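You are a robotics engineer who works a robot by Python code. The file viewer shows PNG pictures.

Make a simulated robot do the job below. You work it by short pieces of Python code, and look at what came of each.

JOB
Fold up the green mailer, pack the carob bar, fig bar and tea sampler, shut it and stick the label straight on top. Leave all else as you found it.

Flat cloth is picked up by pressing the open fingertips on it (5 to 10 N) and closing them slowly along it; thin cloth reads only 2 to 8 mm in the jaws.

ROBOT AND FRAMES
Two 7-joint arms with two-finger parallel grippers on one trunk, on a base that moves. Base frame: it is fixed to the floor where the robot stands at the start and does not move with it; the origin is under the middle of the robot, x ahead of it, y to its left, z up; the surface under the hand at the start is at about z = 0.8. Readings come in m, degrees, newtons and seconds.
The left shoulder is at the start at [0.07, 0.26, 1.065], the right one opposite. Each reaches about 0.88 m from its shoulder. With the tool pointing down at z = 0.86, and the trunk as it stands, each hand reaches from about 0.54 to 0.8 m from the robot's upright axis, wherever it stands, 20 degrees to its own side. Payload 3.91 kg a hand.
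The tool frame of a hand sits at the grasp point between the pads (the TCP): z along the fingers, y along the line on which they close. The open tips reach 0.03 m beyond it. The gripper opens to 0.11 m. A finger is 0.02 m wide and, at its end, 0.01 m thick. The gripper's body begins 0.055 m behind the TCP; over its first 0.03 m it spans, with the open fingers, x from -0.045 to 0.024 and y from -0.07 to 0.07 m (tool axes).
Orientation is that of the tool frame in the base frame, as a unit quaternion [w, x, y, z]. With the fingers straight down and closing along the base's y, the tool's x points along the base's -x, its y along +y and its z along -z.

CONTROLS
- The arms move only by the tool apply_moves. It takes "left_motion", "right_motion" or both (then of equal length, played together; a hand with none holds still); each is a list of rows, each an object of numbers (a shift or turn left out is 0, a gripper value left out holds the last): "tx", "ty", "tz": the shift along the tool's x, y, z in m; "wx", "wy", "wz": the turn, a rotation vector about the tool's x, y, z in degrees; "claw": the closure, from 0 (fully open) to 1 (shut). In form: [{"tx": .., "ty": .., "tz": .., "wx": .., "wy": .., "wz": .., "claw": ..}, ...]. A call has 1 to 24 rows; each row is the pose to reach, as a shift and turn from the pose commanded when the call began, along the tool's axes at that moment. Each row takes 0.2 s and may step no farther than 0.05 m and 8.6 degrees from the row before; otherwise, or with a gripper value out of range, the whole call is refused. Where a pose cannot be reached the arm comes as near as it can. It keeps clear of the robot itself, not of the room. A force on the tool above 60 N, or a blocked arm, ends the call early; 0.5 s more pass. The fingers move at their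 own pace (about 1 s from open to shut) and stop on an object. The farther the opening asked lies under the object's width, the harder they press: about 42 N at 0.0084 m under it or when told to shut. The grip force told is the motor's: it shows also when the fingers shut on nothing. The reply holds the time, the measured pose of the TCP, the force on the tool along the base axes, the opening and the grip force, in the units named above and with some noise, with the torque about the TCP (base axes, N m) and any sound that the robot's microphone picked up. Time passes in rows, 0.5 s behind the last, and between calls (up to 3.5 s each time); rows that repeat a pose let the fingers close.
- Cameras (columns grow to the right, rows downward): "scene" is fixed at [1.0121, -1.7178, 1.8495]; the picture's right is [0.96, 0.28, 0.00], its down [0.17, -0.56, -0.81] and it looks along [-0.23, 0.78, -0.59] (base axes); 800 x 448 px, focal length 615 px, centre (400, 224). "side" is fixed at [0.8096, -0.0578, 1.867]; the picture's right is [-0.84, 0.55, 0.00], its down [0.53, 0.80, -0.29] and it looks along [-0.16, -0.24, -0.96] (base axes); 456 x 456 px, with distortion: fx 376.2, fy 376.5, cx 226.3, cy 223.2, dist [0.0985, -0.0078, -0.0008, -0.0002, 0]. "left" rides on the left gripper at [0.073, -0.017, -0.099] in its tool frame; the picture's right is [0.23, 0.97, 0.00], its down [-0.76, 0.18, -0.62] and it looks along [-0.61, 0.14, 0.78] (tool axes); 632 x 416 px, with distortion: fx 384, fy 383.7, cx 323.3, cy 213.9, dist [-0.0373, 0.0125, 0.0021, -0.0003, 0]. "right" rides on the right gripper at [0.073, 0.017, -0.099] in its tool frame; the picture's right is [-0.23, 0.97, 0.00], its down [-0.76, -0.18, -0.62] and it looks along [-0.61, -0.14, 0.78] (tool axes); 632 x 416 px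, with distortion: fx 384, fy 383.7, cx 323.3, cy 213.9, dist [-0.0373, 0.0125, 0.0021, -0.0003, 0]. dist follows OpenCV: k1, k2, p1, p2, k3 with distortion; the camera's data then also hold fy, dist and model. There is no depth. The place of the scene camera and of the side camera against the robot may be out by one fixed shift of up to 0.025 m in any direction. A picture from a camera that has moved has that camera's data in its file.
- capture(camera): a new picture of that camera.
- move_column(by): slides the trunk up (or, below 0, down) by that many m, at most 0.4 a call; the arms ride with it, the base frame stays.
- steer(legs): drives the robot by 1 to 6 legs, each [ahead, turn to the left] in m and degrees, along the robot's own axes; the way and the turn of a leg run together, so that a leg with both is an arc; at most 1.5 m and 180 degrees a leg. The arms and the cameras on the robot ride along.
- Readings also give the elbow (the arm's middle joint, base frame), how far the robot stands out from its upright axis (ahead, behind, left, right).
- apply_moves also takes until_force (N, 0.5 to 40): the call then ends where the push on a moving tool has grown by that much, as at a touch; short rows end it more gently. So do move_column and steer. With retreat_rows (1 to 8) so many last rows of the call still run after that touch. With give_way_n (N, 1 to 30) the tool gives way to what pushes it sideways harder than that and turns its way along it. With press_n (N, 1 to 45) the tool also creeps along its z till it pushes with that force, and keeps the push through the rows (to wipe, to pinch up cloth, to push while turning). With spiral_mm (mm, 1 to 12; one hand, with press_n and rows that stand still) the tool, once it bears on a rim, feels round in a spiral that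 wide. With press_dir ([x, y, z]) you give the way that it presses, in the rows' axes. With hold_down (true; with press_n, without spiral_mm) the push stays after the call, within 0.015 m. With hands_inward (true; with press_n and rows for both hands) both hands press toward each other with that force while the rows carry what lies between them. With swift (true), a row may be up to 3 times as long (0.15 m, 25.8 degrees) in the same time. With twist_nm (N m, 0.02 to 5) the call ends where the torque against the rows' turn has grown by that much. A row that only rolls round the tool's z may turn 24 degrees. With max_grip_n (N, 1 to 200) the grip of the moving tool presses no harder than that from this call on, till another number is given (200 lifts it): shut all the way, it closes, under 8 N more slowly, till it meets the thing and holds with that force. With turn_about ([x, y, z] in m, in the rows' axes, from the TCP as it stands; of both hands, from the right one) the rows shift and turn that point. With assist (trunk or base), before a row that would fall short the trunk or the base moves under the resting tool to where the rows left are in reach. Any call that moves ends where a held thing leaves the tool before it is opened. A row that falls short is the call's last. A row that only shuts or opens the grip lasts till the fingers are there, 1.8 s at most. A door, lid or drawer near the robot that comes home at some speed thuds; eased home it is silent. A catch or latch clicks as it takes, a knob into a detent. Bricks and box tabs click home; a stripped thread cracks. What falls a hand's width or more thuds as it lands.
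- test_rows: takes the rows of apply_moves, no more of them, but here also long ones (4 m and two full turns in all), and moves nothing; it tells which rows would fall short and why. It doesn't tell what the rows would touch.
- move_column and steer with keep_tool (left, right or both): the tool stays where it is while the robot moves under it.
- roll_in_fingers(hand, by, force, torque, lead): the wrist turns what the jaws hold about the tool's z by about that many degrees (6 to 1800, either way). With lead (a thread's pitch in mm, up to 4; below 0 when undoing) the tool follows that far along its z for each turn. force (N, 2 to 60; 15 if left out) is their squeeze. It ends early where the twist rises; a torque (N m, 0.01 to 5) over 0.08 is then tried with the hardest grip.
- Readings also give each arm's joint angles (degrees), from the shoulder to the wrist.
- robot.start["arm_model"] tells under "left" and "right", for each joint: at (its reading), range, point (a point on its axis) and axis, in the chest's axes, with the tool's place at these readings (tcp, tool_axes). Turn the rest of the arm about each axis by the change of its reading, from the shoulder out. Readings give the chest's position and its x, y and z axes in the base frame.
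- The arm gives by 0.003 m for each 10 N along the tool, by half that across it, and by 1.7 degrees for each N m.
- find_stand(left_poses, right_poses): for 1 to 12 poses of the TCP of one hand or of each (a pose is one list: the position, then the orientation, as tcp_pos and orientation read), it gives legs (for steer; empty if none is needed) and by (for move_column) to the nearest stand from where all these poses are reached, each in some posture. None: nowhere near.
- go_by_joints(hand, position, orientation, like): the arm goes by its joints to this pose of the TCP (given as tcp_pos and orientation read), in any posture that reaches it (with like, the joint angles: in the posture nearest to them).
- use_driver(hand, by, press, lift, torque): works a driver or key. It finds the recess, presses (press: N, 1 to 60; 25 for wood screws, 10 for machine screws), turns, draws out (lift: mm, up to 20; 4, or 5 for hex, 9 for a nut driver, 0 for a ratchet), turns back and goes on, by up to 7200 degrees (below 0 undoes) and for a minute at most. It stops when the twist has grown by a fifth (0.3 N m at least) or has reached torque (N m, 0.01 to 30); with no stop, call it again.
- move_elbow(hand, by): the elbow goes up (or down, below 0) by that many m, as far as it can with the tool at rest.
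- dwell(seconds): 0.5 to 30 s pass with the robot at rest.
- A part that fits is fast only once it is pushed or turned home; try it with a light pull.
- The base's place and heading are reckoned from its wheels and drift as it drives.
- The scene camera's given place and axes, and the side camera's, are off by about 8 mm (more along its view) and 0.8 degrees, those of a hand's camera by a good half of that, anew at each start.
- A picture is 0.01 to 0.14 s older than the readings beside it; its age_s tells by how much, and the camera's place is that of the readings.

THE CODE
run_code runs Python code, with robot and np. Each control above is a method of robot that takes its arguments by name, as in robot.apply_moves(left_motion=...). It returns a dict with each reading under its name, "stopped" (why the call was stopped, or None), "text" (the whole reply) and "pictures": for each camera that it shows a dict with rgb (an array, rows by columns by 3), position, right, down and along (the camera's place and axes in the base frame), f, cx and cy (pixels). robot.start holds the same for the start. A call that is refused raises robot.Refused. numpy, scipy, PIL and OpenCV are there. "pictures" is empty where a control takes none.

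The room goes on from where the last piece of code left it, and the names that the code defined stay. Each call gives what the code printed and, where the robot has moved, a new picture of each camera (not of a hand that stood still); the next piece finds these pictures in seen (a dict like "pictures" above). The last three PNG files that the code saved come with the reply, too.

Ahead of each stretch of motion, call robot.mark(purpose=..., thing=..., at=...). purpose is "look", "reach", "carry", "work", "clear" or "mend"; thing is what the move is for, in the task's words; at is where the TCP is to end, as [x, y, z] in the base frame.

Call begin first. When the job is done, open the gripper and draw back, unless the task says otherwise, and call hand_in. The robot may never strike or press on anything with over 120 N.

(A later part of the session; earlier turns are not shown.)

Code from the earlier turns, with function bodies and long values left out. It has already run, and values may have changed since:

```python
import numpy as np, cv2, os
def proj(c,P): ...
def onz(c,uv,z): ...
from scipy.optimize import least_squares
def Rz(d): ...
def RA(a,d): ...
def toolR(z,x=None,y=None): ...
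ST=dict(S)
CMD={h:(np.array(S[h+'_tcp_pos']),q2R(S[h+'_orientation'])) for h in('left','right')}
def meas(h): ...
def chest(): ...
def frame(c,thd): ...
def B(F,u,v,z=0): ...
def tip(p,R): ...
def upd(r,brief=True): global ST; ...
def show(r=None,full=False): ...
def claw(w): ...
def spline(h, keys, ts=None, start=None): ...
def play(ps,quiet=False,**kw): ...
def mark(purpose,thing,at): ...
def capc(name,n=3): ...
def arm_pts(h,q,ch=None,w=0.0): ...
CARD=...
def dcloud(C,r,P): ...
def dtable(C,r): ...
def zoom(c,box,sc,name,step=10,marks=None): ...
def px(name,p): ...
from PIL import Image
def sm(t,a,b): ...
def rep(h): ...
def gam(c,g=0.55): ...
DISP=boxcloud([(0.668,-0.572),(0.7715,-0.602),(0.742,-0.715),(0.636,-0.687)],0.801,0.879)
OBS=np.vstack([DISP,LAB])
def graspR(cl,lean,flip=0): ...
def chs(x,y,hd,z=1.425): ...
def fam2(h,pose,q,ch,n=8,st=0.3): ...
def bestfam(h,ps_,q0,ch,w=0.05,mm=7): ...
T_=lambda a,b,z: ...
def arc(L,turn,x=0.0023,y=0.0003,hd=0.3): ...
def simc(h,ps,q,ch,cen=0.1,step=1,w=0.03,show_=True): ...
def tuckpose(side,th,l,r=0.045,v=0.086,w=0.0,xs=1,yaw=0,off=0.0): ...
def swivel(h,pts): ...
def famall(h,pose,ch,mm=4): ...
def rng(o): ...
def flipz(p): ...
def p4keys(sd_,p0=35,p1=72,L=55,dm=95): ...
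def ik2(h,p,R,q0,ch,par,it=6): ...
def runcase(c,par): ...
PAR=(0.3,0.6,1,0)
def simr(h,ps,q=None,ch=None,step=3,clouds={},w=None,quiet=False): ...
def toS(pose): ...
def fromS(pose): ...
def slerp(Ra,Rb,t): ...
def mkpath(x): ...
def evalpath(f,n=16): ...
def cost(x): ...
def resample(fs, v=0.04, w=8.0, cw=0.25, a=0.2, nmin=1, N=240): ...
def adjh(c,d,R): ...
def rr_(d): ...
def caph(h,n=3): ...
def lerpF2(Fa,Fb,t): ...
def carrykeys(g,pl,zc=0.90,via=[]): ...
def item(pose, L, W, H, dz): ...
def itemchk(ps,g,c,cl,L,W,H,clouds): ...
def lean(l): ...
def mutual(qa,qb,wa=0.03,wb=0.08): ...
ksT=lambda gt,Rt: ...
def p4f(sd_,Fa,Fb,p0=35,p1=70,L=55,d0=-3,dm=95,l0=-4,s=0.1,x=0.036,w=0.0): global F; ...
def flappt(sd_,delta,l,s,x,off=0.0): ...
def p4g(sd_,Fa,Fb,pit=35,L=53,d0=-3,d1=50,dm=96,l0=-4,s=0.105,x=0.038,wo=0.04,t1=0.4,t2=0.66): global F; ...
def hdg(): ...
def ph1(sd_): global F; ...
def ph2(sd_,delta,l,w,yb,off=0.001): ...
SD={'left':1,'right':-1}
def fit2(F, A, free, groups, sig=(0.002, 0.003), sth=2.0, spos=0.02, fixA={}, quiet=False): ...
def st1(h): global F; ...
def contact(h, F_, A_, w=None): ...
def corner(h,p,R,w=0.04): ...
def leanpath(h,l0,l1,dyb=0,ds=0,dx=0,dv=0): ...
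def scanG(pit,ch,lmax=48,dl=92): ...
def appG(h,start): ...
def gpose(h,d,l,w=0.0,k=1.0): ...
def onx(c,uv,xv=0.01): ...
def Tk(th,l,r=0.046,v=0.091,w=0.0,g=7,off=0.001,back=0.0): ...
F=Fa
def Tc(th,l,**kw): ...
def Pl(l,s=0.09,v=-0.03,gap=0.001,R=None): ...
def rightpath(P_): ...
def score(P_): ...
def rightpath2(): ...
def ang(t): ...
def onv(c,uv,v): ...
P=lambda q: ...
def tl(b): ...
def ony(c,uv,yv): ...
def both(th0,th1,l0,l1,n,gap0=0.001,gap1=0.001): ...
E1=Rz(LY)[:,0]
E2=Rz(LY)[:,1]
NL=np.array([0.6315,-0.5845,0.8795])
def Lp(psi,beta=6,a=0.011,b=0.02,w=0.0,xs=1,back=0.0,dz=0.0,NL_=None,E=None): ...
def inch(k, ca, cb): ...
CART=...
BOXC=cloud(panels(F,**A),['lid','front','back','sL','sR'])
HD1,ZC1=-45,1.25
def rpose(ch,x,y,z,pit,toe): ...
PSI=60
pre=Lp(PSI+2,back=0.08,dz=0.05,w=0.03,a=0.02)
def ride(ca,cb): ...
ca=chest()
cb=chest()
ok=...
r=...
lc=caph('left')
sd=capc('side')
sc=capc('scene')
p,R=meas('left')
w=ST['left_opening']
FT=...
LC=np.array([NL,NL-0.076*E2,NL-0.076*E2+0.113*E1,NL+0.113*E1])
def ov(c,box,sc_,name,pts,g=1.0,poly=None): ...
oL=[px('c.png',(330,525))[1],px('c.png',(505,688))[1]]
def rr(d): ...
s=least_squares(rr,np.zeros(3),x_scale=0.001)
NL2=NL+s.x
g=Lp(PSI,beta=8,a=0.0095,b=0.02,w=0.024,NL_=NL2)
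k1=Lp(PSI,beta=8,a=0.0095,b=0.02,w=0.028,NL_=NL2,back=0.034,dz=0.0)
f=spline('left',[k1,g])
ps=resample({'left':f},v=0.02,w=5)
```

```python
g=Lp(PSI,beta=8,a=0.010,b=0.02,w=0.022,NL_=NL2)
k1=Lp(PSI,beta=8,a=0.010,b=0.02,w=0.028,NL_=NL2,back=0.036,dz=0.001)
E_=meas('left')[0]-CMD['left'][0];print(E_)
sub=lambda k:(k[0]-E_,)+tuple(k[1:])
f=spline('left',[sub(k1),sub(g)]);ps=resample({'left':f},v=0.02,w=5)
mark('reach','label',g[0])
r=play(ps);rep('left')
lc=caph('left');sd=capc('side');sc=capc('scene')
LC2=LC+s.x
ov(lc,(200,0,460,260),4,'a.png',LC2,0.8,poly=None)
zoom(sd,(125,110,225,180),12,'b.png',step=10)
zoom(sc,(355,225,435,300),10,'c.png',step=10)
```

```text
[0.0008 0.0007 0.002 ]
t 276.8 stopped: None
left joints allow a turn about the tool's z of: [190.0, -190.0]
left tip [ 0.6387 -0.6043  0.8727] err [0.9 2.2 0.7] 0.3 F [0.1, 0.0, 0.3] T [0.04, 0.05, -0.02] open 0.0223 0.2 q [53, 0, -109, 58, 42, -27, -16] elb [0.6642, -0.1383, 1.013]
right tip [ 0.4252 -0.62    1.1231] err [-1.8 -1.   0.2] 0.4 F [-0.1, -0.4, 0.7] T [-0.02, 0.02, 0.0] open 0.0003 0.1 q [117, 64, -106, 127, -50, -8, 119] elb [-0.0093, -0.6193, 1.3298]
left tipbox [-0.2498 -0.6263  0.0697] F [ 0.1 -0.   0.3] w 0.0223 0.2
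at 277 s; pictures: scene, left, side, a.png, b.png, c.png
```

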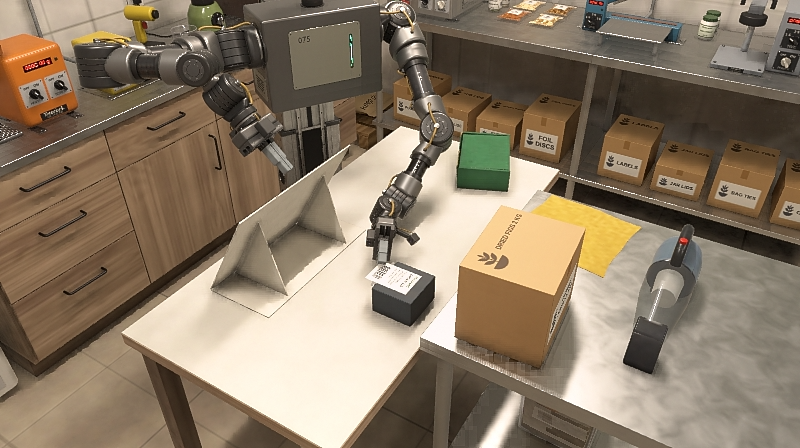

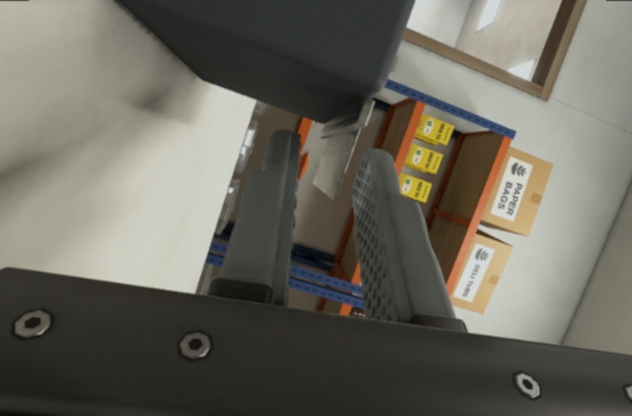

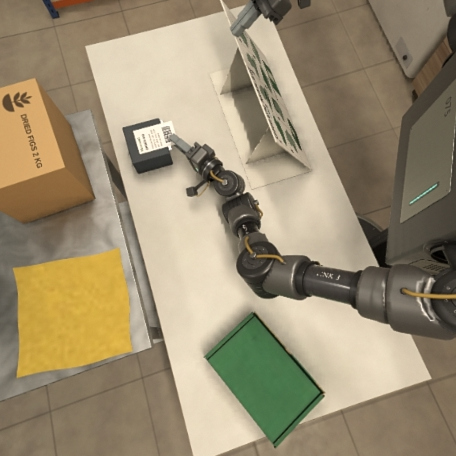

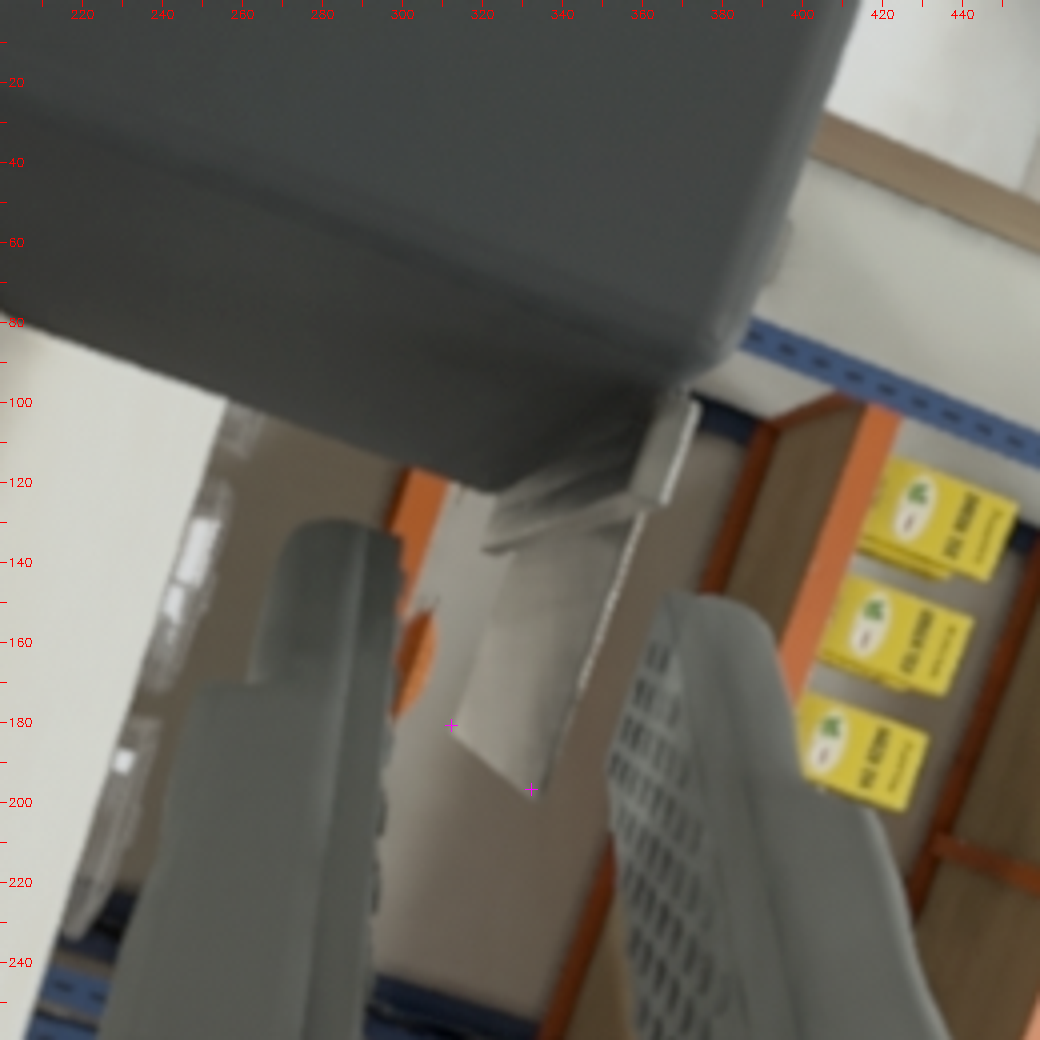

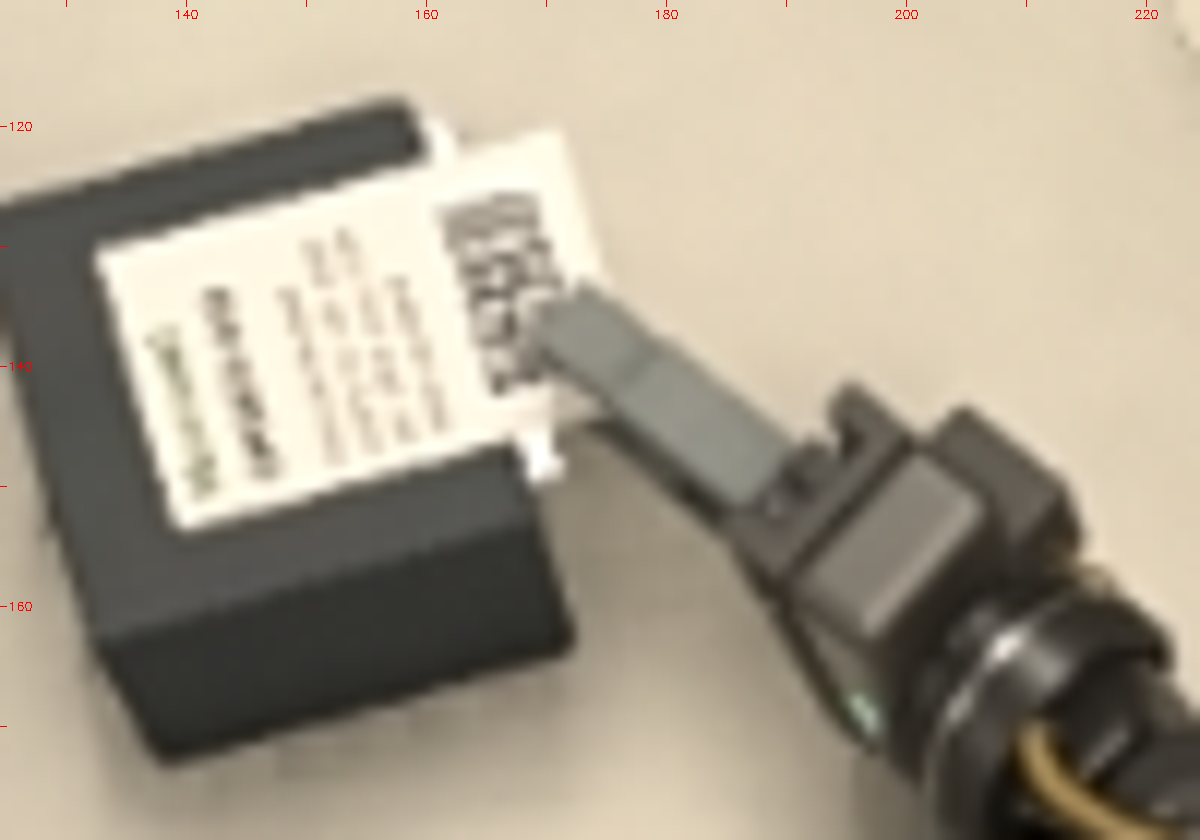

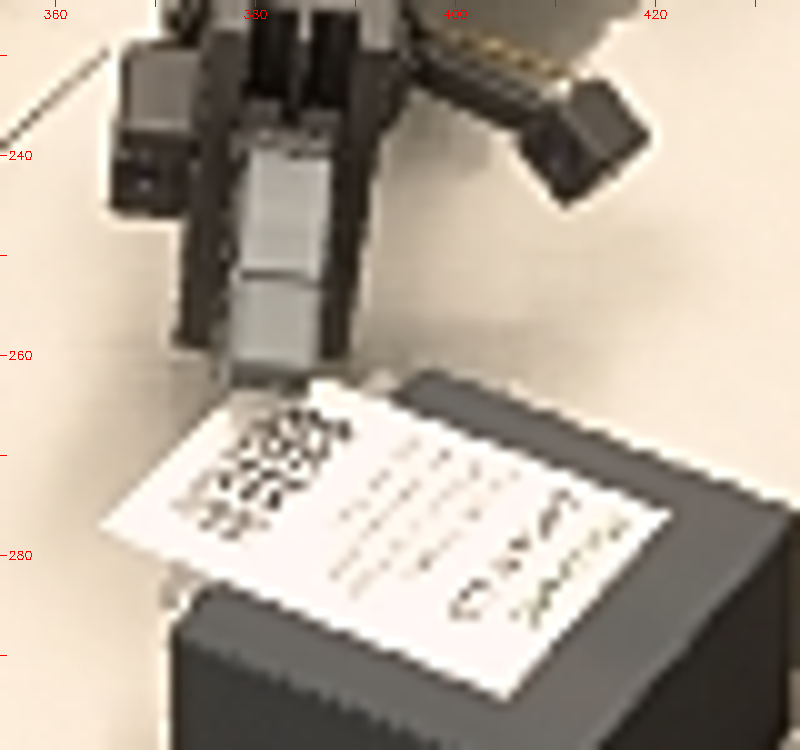

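```python
p,R=meas('left');print(proj(lc,LC2[:2]).round(1),px('a.png',(538,800))[1],px('a.png',(455,735))[1])
o2=[px('a.png',(540,800))[1],px('a.png',(455,735))[1]]
def rr(d): return np.r_[(proj(lc,LC2[:2]+d)-np.array(o2)).ravel()/1.5,d/0.002]
s2=least_squares(rr,np.zeros(3),x_scale=0.001);print(s2.x.round(4),rr(s2.x).round(1))
NL3=NL2+s2.x;t_=p+0.03*R[:,2]-NL3;print('tip in label frame',t_@E1,t_@E2,t_[2]);print(((LC2+s2.x-p)@R).round(4))
```

```text
[[332.1 196.8]
 [312.2 180.8]] [334.  199.5] [313.25 183.25]
[-0.0006  0.0003  0.001 ] [-0.2  0.1  0.2 -0.4 -0.3  0.2  0.5]
tip in label frame 0.010556759336188541 -0.018576895485322743 -0.002333745000444587
[[ 0.0001  0.0008  0.0085]
 [-0.0383  0.0008  0.0741]
 [ 0.0583  0.0168  0.1306]
 [ 0.0966  0.0167  0.065 ]]
at 277 s; pictures: none, as the robot has not moved
```

```python
p0,R0=CMD['left'];up=np.array([0,0,1.])
mark('reach','label',p0)
k=(p0+0.0025*up,R0,claw(0.012));k2=(p0+0.0025*up,R0,1.0)
r=play({'left':[k,k2,k2]},max_grip_n=20);rep('left')
if ST['left_opening']>0.003:
    r=upd(robot.dwell(seconds=0.5));rep('left')
T0=k2[0]+0.03*R0[:,2]
def peel(de,dz,db,dv=0.0): return tip(T0+de*E1+dz*up+dv*E2,RA(E2,db)@R0)+(1.0,)
mark('work','label',peel(0.003,0.014,7)[0])
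r=play({'left':[peel(0.0006,0.004,2),peel(0.0018,0.009,5),peel(0.003,0.014,7)]});rep('left')
lc=caph('left');sd=capc('side');sc=capc('scene')
zoom(gam(lc,0.7),(200,0,460,260),4,'a.png',step=10)
zoom(sd,(115,110,215,180),12,'b.png',step=10)
zoom(sc,(355,225,445,330),9,'c.png',step=10)
```

```text
t 278.4 stopped: None
left joints allow a turn about the tool's z of: [190.0, -190.0]
left tip [ 0.6381 -0.6048  0.8777] err [0.3 1.7 2.8] 1.2 F [-0.8, -0.1, 5.6] T [-0.3, -0.58, 0.01] open 0.0008 29.4 q [54, 0, -109, 59, 43, -27, -17] elb [0.6626, -0.1411, 1.0164]
right tip [ 0.4248 -0.6195  1.1231] err [-2.2 -0.5  0.2] 0.4 F [0.2, -0.3, -0.8] T [-0.01, -0.02, 0.02] open 0.0003 0.0 q [117, 64, -106, 127, -50, -8, 119] elb [-0.0093, -0.6193, 1.3298]
left tipbox [-0.2504 -0.6267  0.0747] F [-0.8  0.   5.6] w 0.0008 29.4
t 279.5 stopped: None
left joints allow a turn about the tool's z of: [200.0, -180.0]
left tip [ 0.641  -0.6068  0.8941] err [0.3 0.5 5.2] 1.0 F [0.1, -0.3, 5.1] T [-0.27, -0.51, 0.04] open 0.0001 27.8 q [56, 3, -105, 66, 36, -30, -12] elb [0.6826, -0.1336, 1.0272]
right tip [ 0.4254 -0.6194  1.1226] err [-1.6 -0.4 -0.3] 0.4 F [-1.0, 0.6, -0.8] T [0.0, -0.04, -0.01] open 0.0003 0.0 q [117, 64, -106, 127, -50, -8, 119] elb [-0.0093, -0.6193, 1.3298]
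left tipbox [-0.248  -0.6291  0.0911] F [ 0.  -0.3  5.1] w 0.0001 27.8
at 280 s; pictures: scene, left, side, a.png, b.png, c.png
```

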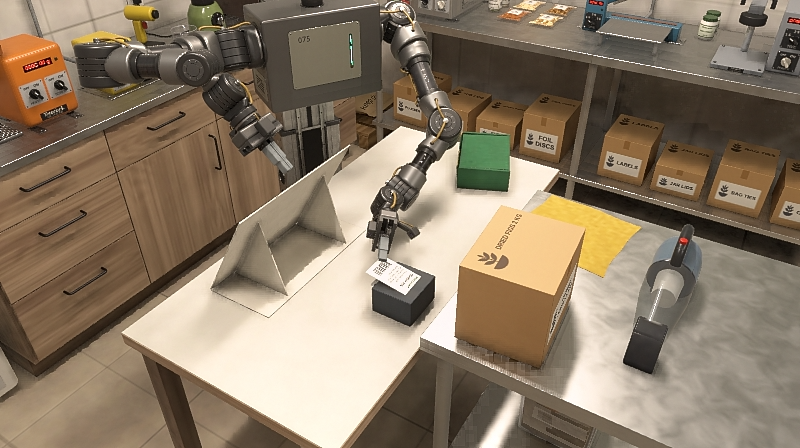

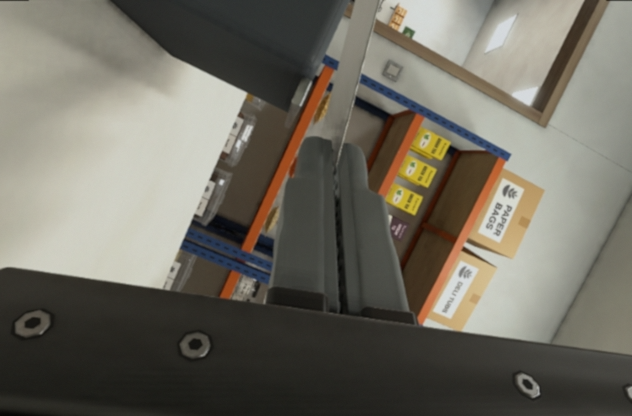

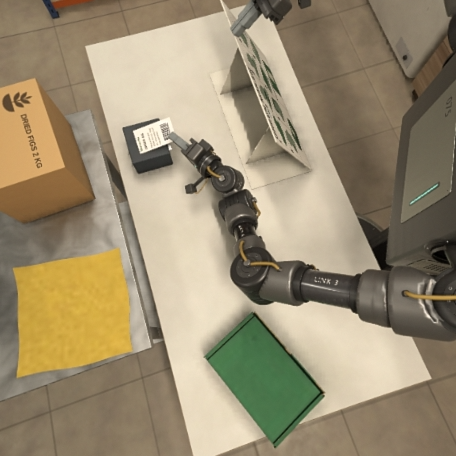

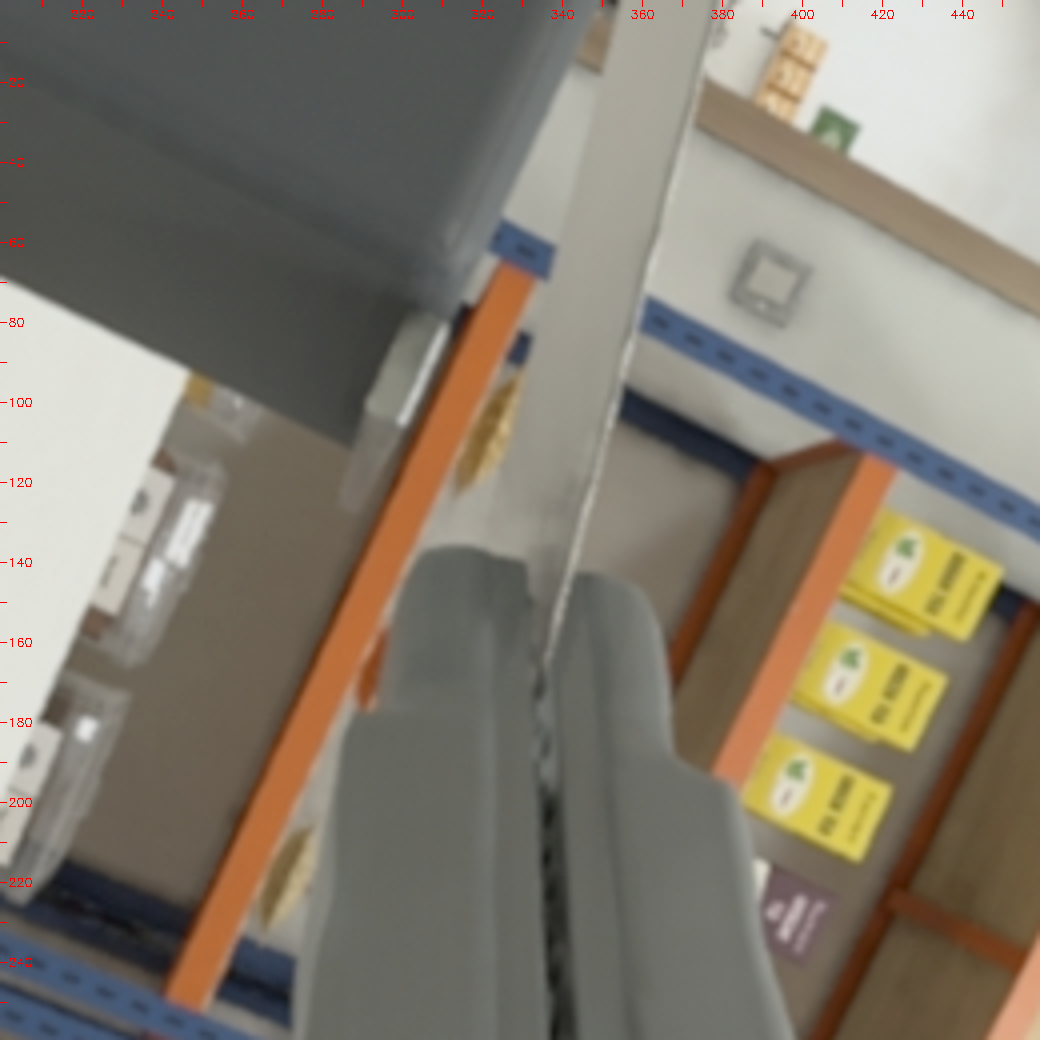

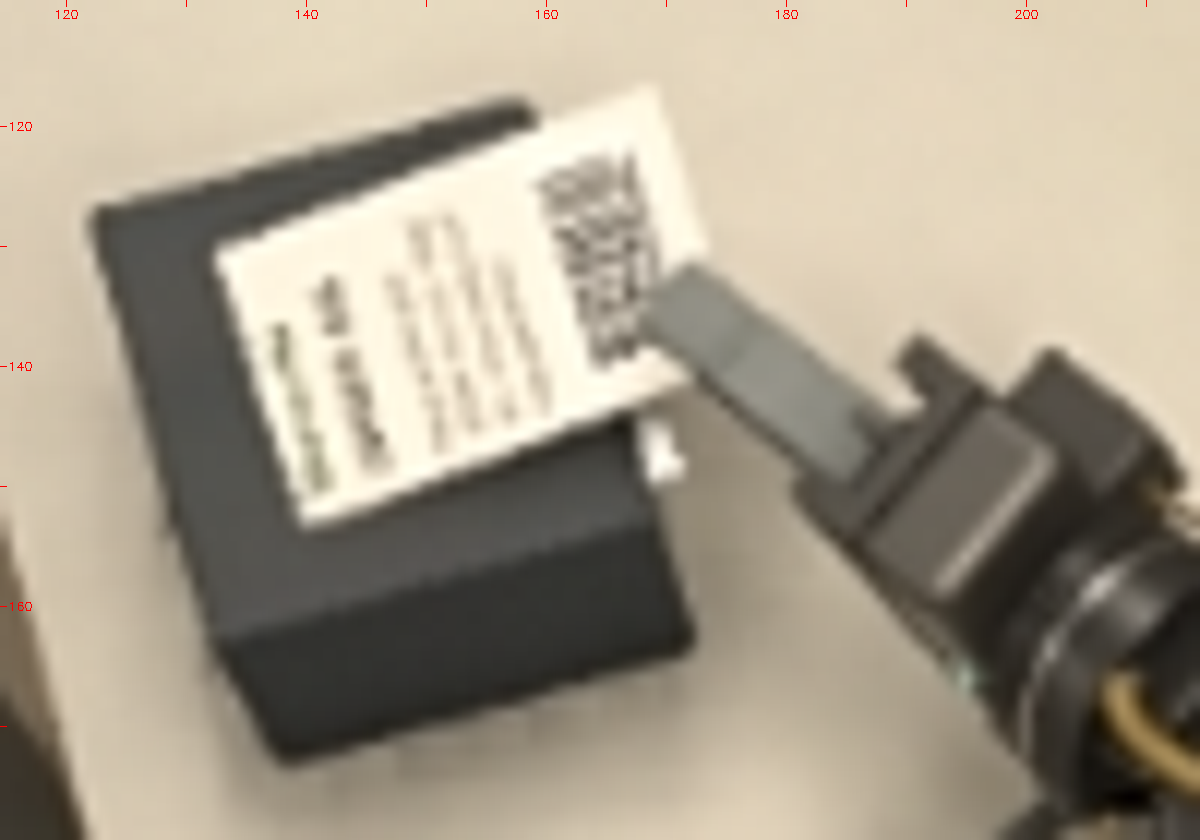

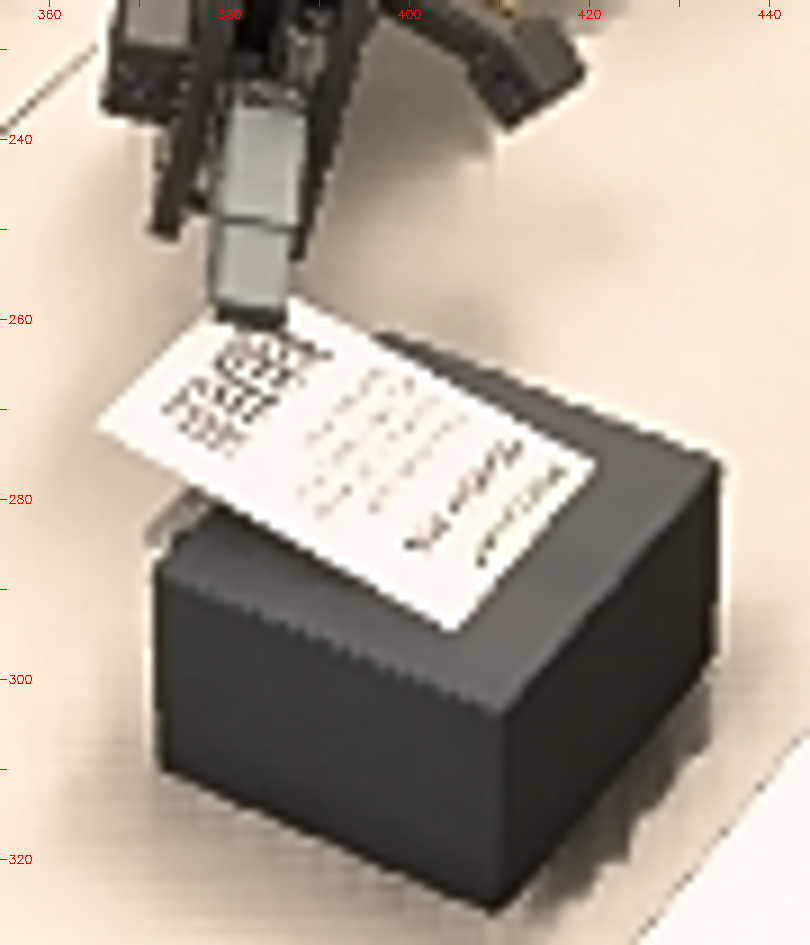

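```python
p,R=meas('left');print('beta now',np.degrees(np.arcsin(R[:,1]@E1)))
p0,R0=CMD['left'];T1=p0+0.03*R0[:,2]
def lift(t):
    return tip(T1+np.array([0,0,1.])*(0.095*t)+E2*0.02*t*t,RA(E2,13*sm(t,0.3,1.0))@R0)+(1.0,)
psl=resample({'left':lift},v=0.025,w=5);ql=simr('left',psl['left'],step=2,clouds={'disp':DISP})
# label in the tool frame (flat in the pads): near-left corner, axes
y=np.radians(PSI);e1t=np.array([np.sin(y),0,np.cos(y)]);e2t=np.array([np.cos(y),0,-np.sin(y)]);NLt=np.array([0,0,0.03])-0.0105*e1t+0.0186*e2t
def labpts(k,NLt_=None,e=None):
    a,b=(e1t,e2t) if e is None else e;n_=NLt if NLt_ is None else NLt_
    return np.array([k[0]+k[1]@x_ for x_ in(n_,n_-0.076*b,n_-0.076*b+0.113*a,n_+0.113*a)])
print(labpts(psl['left'][-1]).round(3))
def place(beta,uf=0.057,vc=0.0,h=0.0,w=0.0,zl=0.0745):
    Rl=F[1]@RA([0,1,0],beta);Rt=np.c_[e1t,e2t,np.cross(e1t,e2t)];R=Rl@Rt.T
    return (B(F,uf,vc,zl+h)-R@(NLt+0.113*e1t-0.038*e2t),R,claw(w))
def pin(leanr,yaw,u=0.046,v=0.006,z=0.085,leanf=0):
    z_=F[1]@RA([0,1,0],-leanf)@np.array([0,np.sin(np.radians(leanr)),-np.cos(np.radians(leanr))]);x_=F[1]@Rz(yaw)@np.array([-1,0,0])
    return tip(B(F,u,v,z),toolR(z_,x=x_))+(1.0,)
cN=chest();qR=np.array(ST['right_joint angles'])
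for hd in(0,10):
  for zc in(1.25,1.33):
    ch_=chs(cN[0][0],cN[0][1],hd,zc);s0=inch(psl['left'][-1],cN,ch_);f=spline('left',[place(28,h=0.04),place(28)],start=s0);q=ql[-1].copy();em=0
    for t in np.linspace(0,1,25):
        k=f(t);q,e,pts=ik2('left',k[0],k[1],q,ch_,PAR,it=2);em=max(em,e)
    print(hd,zc,'left err %.3f'%em,q.round(0),pts[3].round(2));CL,rL=arm_pts('left',q,ch_,w=0.08)
    for lr,yw in((20,45),(25,90),(35,90),(30,65)):
        s0=inch(CMD['right']+(1.0,),cN,ch_);f=spline('right',[pin(lr,yw)],start=s0);q2=qR.copy();em=0
        for t in np.linspace(0,1,25):
            k=f(t);q2,e,pts=ik2('right',k[0],k[1],q2,ch_,PAR,it=2);em=max(em,e)
        C,r_=arm_pts('right',q2,ch_,w=0.0)
        print('    right',lr,yw,'err %.3f'%em,q2.round(0),'card %.3f'%dcloud(C,r_,CARD),'mutual %.3f'%np.min(np.linalg.norm(C[:,None]-CL[None],axis=2)-r_[:,None]-rL[None]))
```

```text
beta now 14.07196875175004
   left 0 [  56.    5. -103.   69.   35.  -32.  -13.] 0.0000 [ 0.69 -0.13  1.03] card 0.087 table 0.045 disp 0.024
   left 2 [ 59.   9. -96.  81.  26. -38.  -9.] 0.0000 [ 0.72 -0.12  1.05] card 0.101 table 0.096 disp 0.063
   left 4 [ 61.  13. -90.  89.  15. -43.  -1.] 0.0000 [ 0.74 -0.1   1.07] card 0.086 table 0.138 disp 0.097
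left min {'card': 0.086, 'table': 0.045, 'disp': 0.024, 'err': 0.0}
[[ 0.642 -0.568  0.988]
 [ 0.622 -0.641  0.988]
 [ 0.718 -0.668  0.935]
 [ 0.738 -0.594  0.935]]
0 1.25 left err 0.000 [ 48.  52. -92. 117.  15. -11. -12.] [0.5  0.51 1.08]
    right 20 45 err 0.000 [  87.  -11. -109.   48.  -58.   22.  103.] card 0.148 mutual 0.014
    right 25 90 err 0.000 [  86.   -7. -107.   52.  -54.   22.   57.] card 0.139 mutual 0.036
    right 35 90 err 0.000 [  83.   -1. -103.   56.  -47.   23.   55.] card 0.121 mutual 0.050
    right 30 65 err 0.000 [  84.   -4. -102.   54.  -53.   21.   82.] card 0.128 mutual 0.027
0 1.33 left err 0.000 [ 40.  47. -93. 105.  19.  -2. -17.] [0.49 0.48 1.12]
    right 20 45 err 0.000 [  78.  -16. -111.   32.  -56.   23.   94.] card 0.200 mutual 0.014
    right 25 90 err 0.000 [  77.  -12. -110.   38.  -51.   23.   48.] card 0.192 mutual 0.036
    right 35 90 err 0.000 [  75.   -6. -107.   43.  -43.   26.   48.] card 0.176 mutual 0.050
    right 30 65 err 0.000 [  75.   -9. -105.   40.  -50.   23.   74.] card 0.183 mutual 0.027
10 1.25 left err 0.000 [ 53.  41. -92. 110.   6.  -8. -10.] [0.46 0.49 1.06]
    right 20 45 err 0.000 [  87.    7. -104.   69.  -57.   12.  112.] card 0.151 mutual 0.014
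    right 25 90 err 0.000 [  86.   11. -103.   71.  -54.   12.   64.] card 0.143 mutual 0.036
    right 35 90 err 0.000 [ 82.  16. -99.  74. -46.  14.  61.] card 0.124 mutual 0.050
    right 30 65 err 0.000 [ 83.  14. -98.  72. -52.  12.  89.] card 0.130 mutual 0.027
10 1.33 left err 0.000 [ 45.  36. -93.  97.  11.   1. -15.] [0.45 0.47 1.1 ]
    right 20 45 err 0.000 [  78.    5. -103.   59.  -55.    8.  103.] card 0.197 mutual 0.014
    right 25 90 err 0.000 [  77.    8. -103.   61.  -50.   10.   56.] card 0.191 mutual 0.036
    right 35 90 err 0.000 [  74.   13. -101.   64.  -42.   14.   53.] card 0.177 mutual 0.050
    right 30 65 err 0.000 [  75.   11. -100.   62.  -48.   11.   81.] card 0.181 mutual 0.027
at 280 s; pictures: none, as the robot has not moved
```

```python
mark('carry','label',psl['left'][-1][0])
r=play(psl);rep('left')
lc=caph('left');sd=capc('side');sc=capc('scene')
LP=labpts(meas('left'))
ov(sd,(105,85,205,165),11,'a.png',LP)
ov(sc,(355,205,445,330),8,'b.png',LP)
ov(lc,(240,0,440,200),5,'c.png',LP,0.8)
```

```text
t 281.2 stopped: None
left joints allow a turn about the tool's z of: [230.0, -170.0]
left tip [ 0.6462 -0.5888  0.9852] err [ 0.1 -0.8  1.9] 0.5 F [-0.3, 0.2, 0.3] T [-0.02, 0.01, 0.02] open 0.0 24.5 q [63, 13, -92, 89, 15, -44, 1] elb [0.7416, -0.1064, 1.0762]
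right tip [ 0.425  -0.6193  1.1218] err [-2.  -0.3 -1.1] 0.4 F [0.3, -0.6, 0.5] T [0.0, 0.0, 0.01] open 0.0003 0.0 q [117, 64, -106, 127, -50, -8, 119] elb [-0.0093, -0.6193, 1.3298]
left tipbox [-0.2399 -0.6122  0.1822] F [-0.3  0.2  0.3] w 0.0 24.5
at 281 s; pictures: scene, left, side, a.png, b.png, c.png
```

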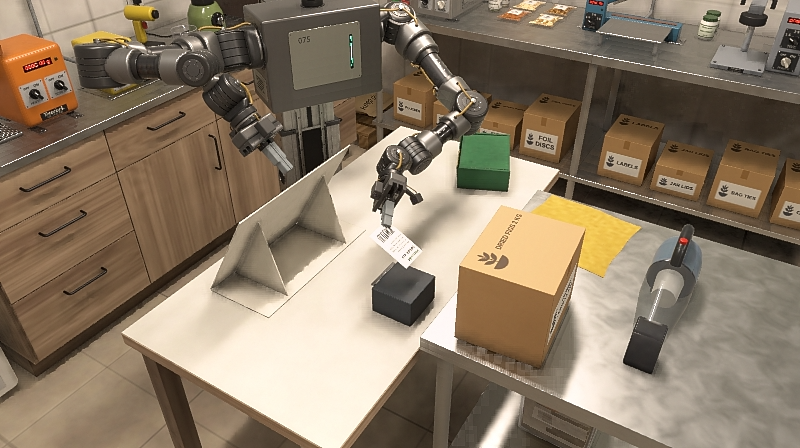

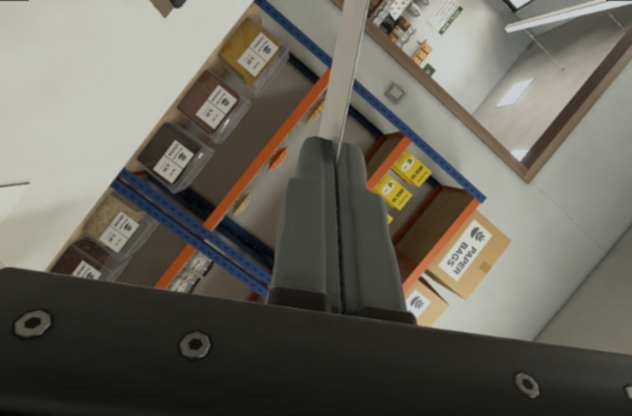

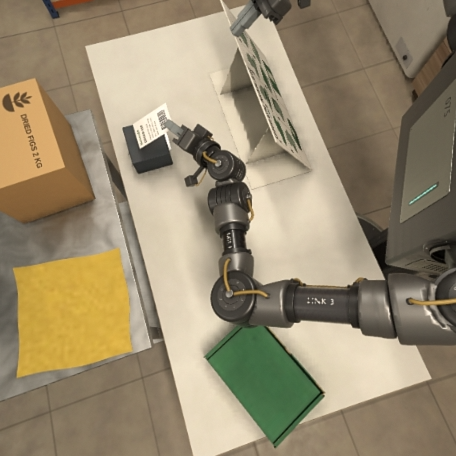

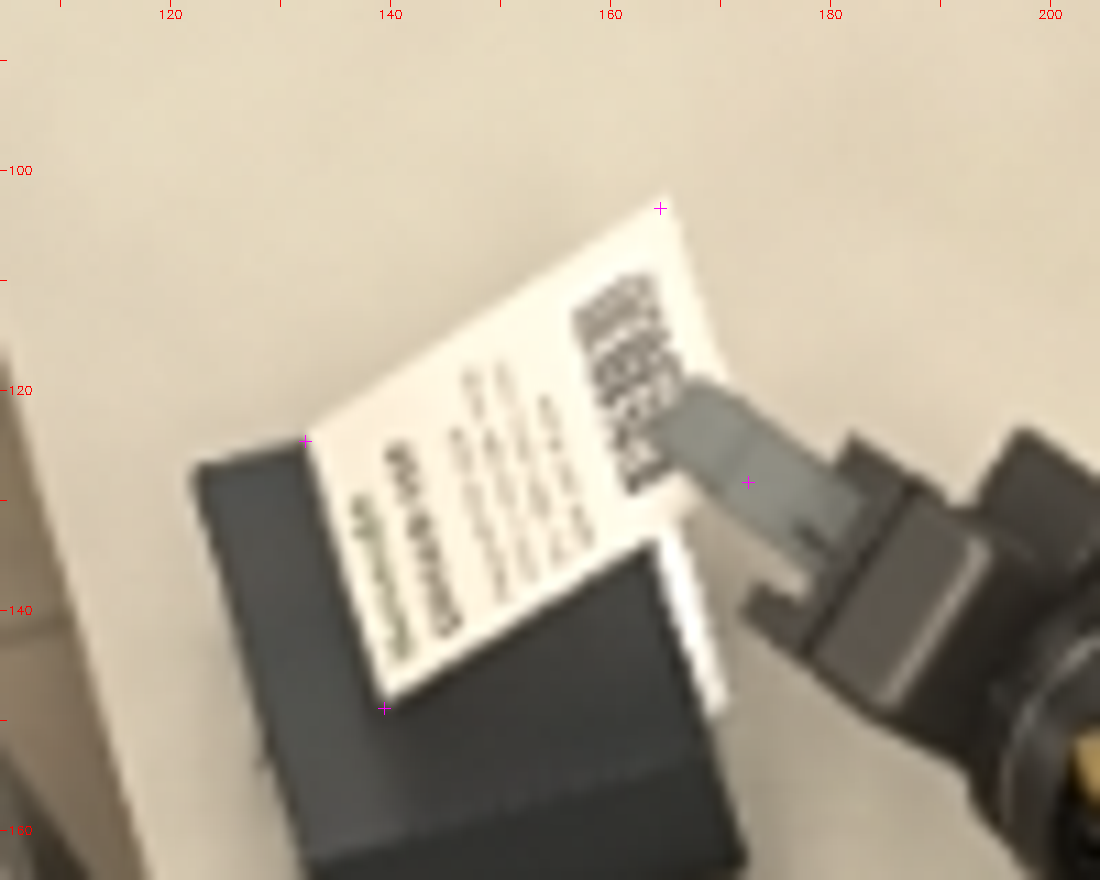

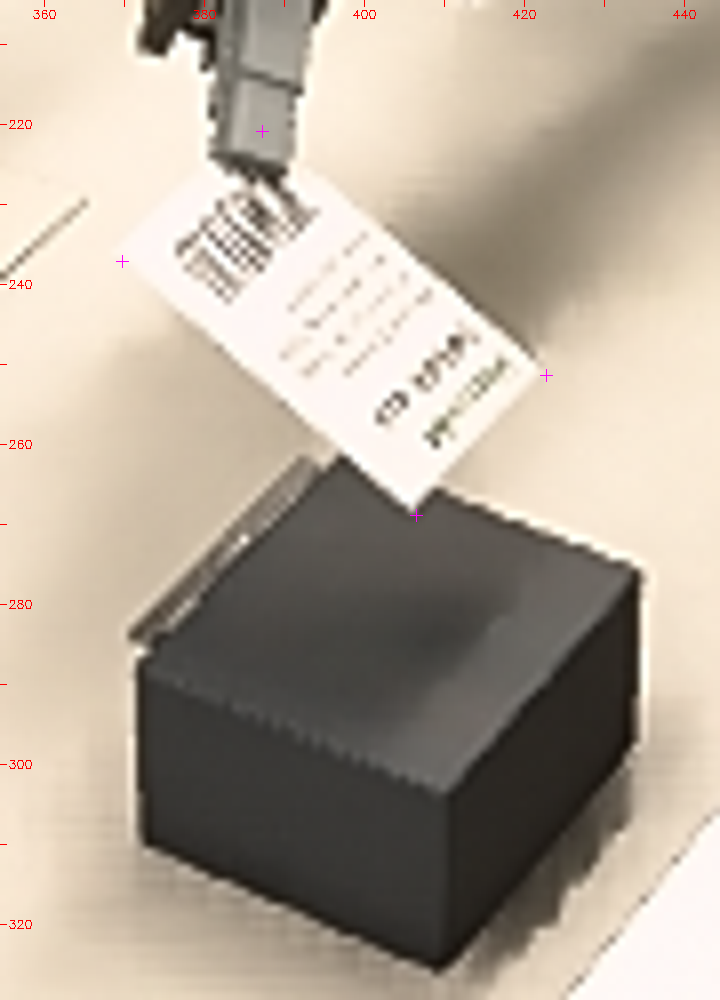

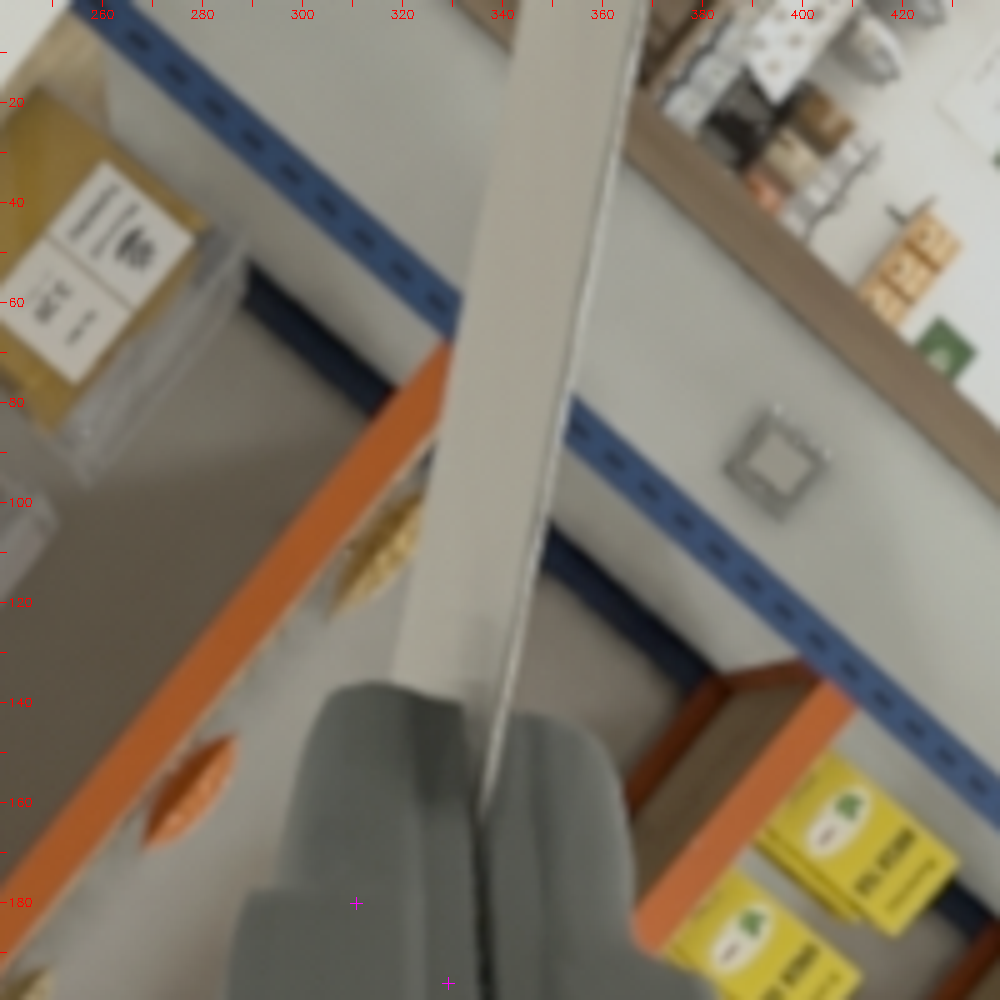

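```python
cN=chest();mn={}
for hd in np.linspace(hdg(),10,15):
    ch_=chs(cN[0][0],cN[0][1],hd,cN[0][2])
    for h in SD:
        C,r_=arm_pts(h,np.array(ST[h+'_joint angles']),ch_,w=0.0)
        if h=='left':
            L_=labpts(inch(meas('left'),cN,ch_));C=np.r_[C,L_];r_=np.r_[r_,np.zeros(4)]
        for n_,cl in(('card',CARD),('cart',CART),('box',BOXC),('disp',DISP)): mn[h+n_]=min(mn.get(h+n_,9),round(dcloud(C,r_,cl),3))
print(mn)
if min(mn.values())>0.035:
    mark('carry','label',place(28)[0])
    ca=chest();r=upd(robot.steer(legs=[[0,9.0-hdg()]]));ride(ca,chest());show(r);print(ST['robot x, y, heading'],chest()[0])
    sd=capc('side');sc=capc('scene');lc=caph('left')
    LP=labpts(meas('left'))
    ov(sd,(120,300,340,456),5,'a.png',LP)
    ov(sc,(440,90,600,200),7,'b.png',LP)
```

```text
{'leftcard': 0.084, 'leftcart': 0.061, 'leftbox': 0.063, 'leftdisp': 0.058, 'rightcard': 0.054, 'rightcart': 0.227, 'rightbox': 0.28, 'rightdisp': 0.252}
t 284.2 stopped: None
left tip [ 0.9238 -0.019   0.9833] err [-0.7 -0.5 -0. ] 0.6 F [-0.4, 0.7, 0.0] T [-0.01, 0.02, -0.01] open 0.0 25.0 q [63, 13, -92, 90, 15, -44, 1] elb [0.5873, 0.3366, 1.0736]
right tip [ 0.8248 -0.2176  1.123 ] err [ 0.6 -1.8  0. ] 0.4 F [0.0, -0.7, -0.5] T [0.01, -0.01, 0.0] open 0.0003 0.1 q [117, 64, -106, 127, -50, -8, 119] elb [0.5782, -0.5765, 1.3274]
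[0.2423, -0.0397, 9.3] [ 0.2384 -0.0362  1.2481]
at 284 s; pictures: scene, right, left, side, a.png, b.png
```

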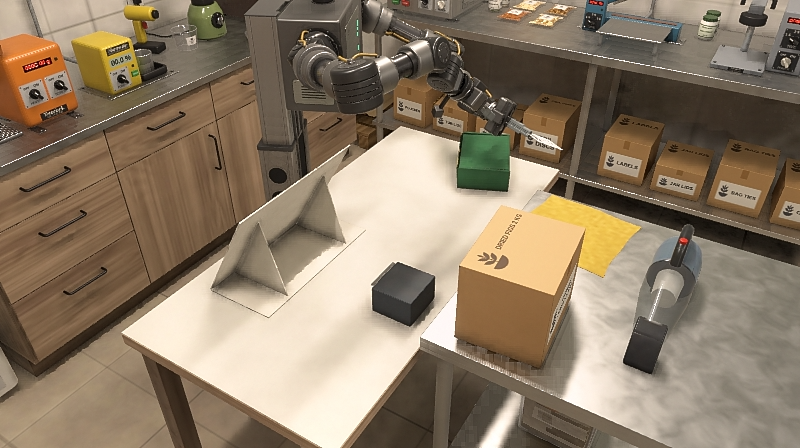

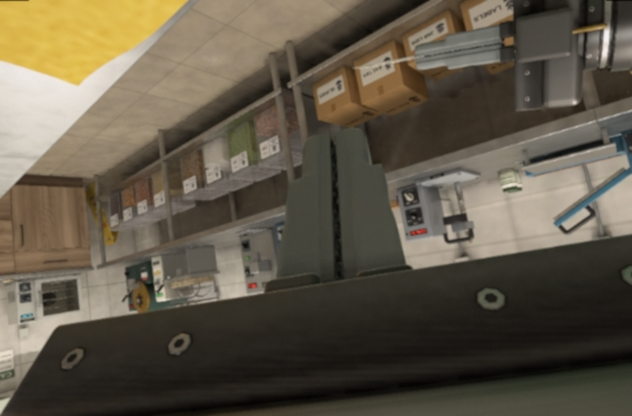

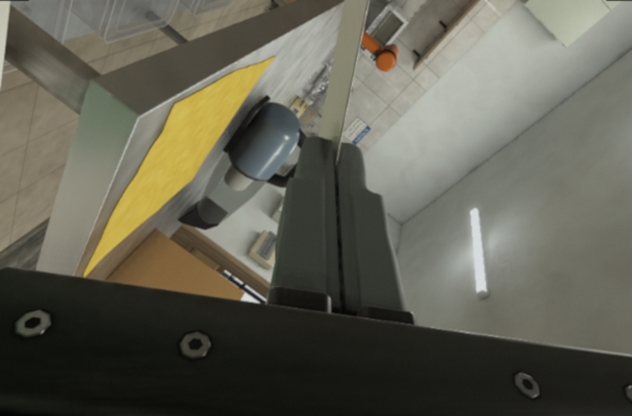

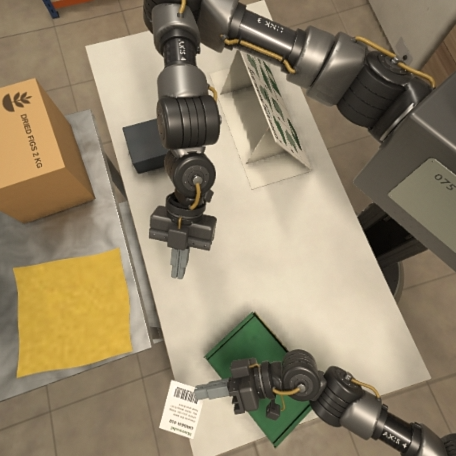

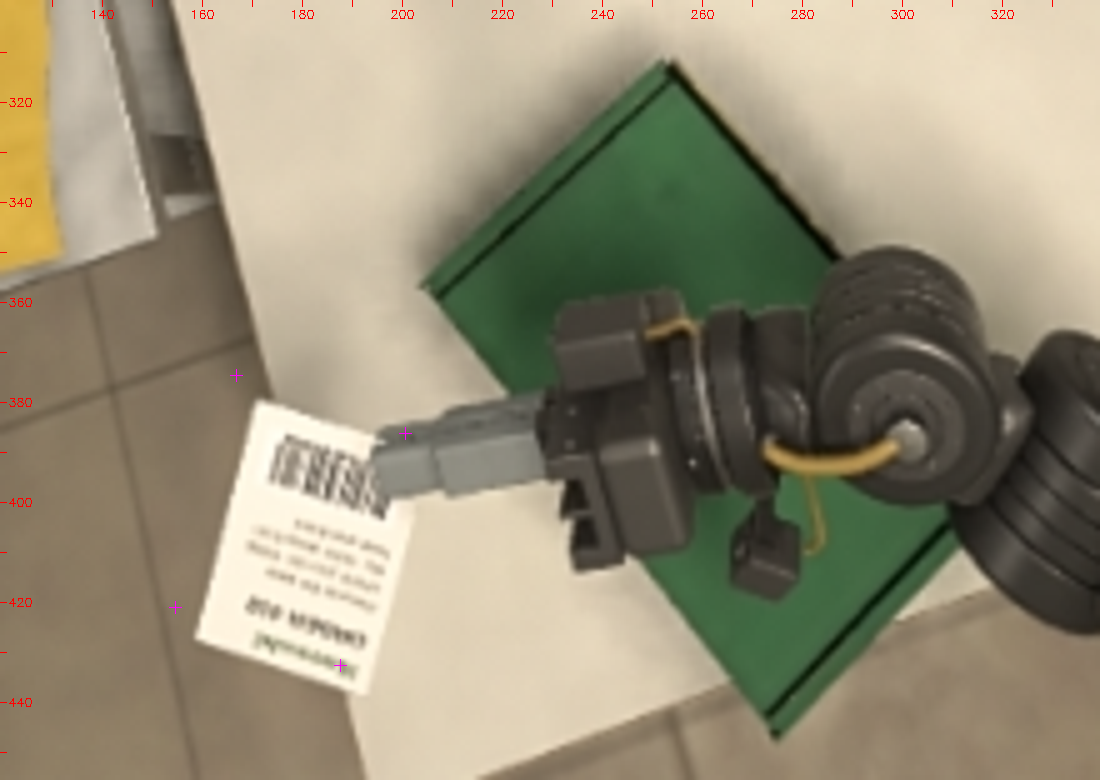

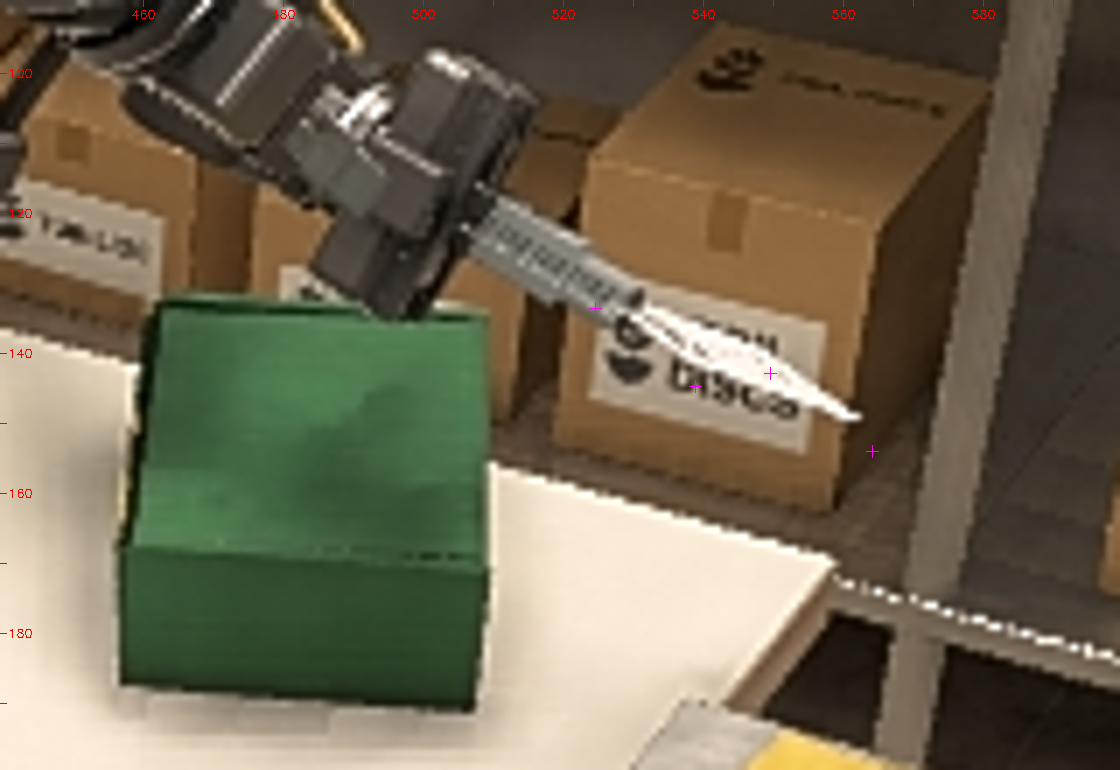

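```python
sd=capc('side',6);sc=capc('scene',6)
def rect(c,Fr,z,ur=(-0.1,0.1),vr=(-0.14,0.14),res=0.00025,g=0.7,name='a.png',tilt=None):
    # picture of the plane z in the frame Fr: up = +u, left = +v
    us=np.arange(ur[1],ur[0],-res);vs=np.arange(vr[1],vr[0],-res);U,V=np.meshgrid(us,vs,indexing='ij')
    Z=np.full(U.size,z) if tilt is None else z+tilt*U.ravel()
    P_=Fr[0]+np.c_[U.ravel(),V.ravel(),Z]@Fr[1].T
    uv=proj(c,P_).reshape(*U.shape,2).astype(np.float32);im=cv2.remap(np.ascontiguousarray(gam(c,g)['rgb']),uv[...,0],uv[...,1],cv2.INTER_CUBIC);raw=im.copy()
    for u in np.arange(-0.2,0.2,0.02):
        for v in np.arange(-0.2,0.2,0.02): cv2.drawMarker(im,(int(round((vr[1]-v)/res)),int(round((ur[1]-u)/res))),(255,0,0),cv2.MARKER_CROSS,7,1)
    if name: Image.fromarray(im).save(name)
    return raw,us,vs
Fc=frame(B(F,-0.002,0.005)[:2],9.6)
raw,us,vs=rect(sd,Fc,0.075)
ov(sd,(150,370,215,450),12,'b.png',LP)
ov(sc,(515,120,575,165),16,'c.png',LP)
```

```text
at 284 s; pictures: a.png, b.png, c.png
```

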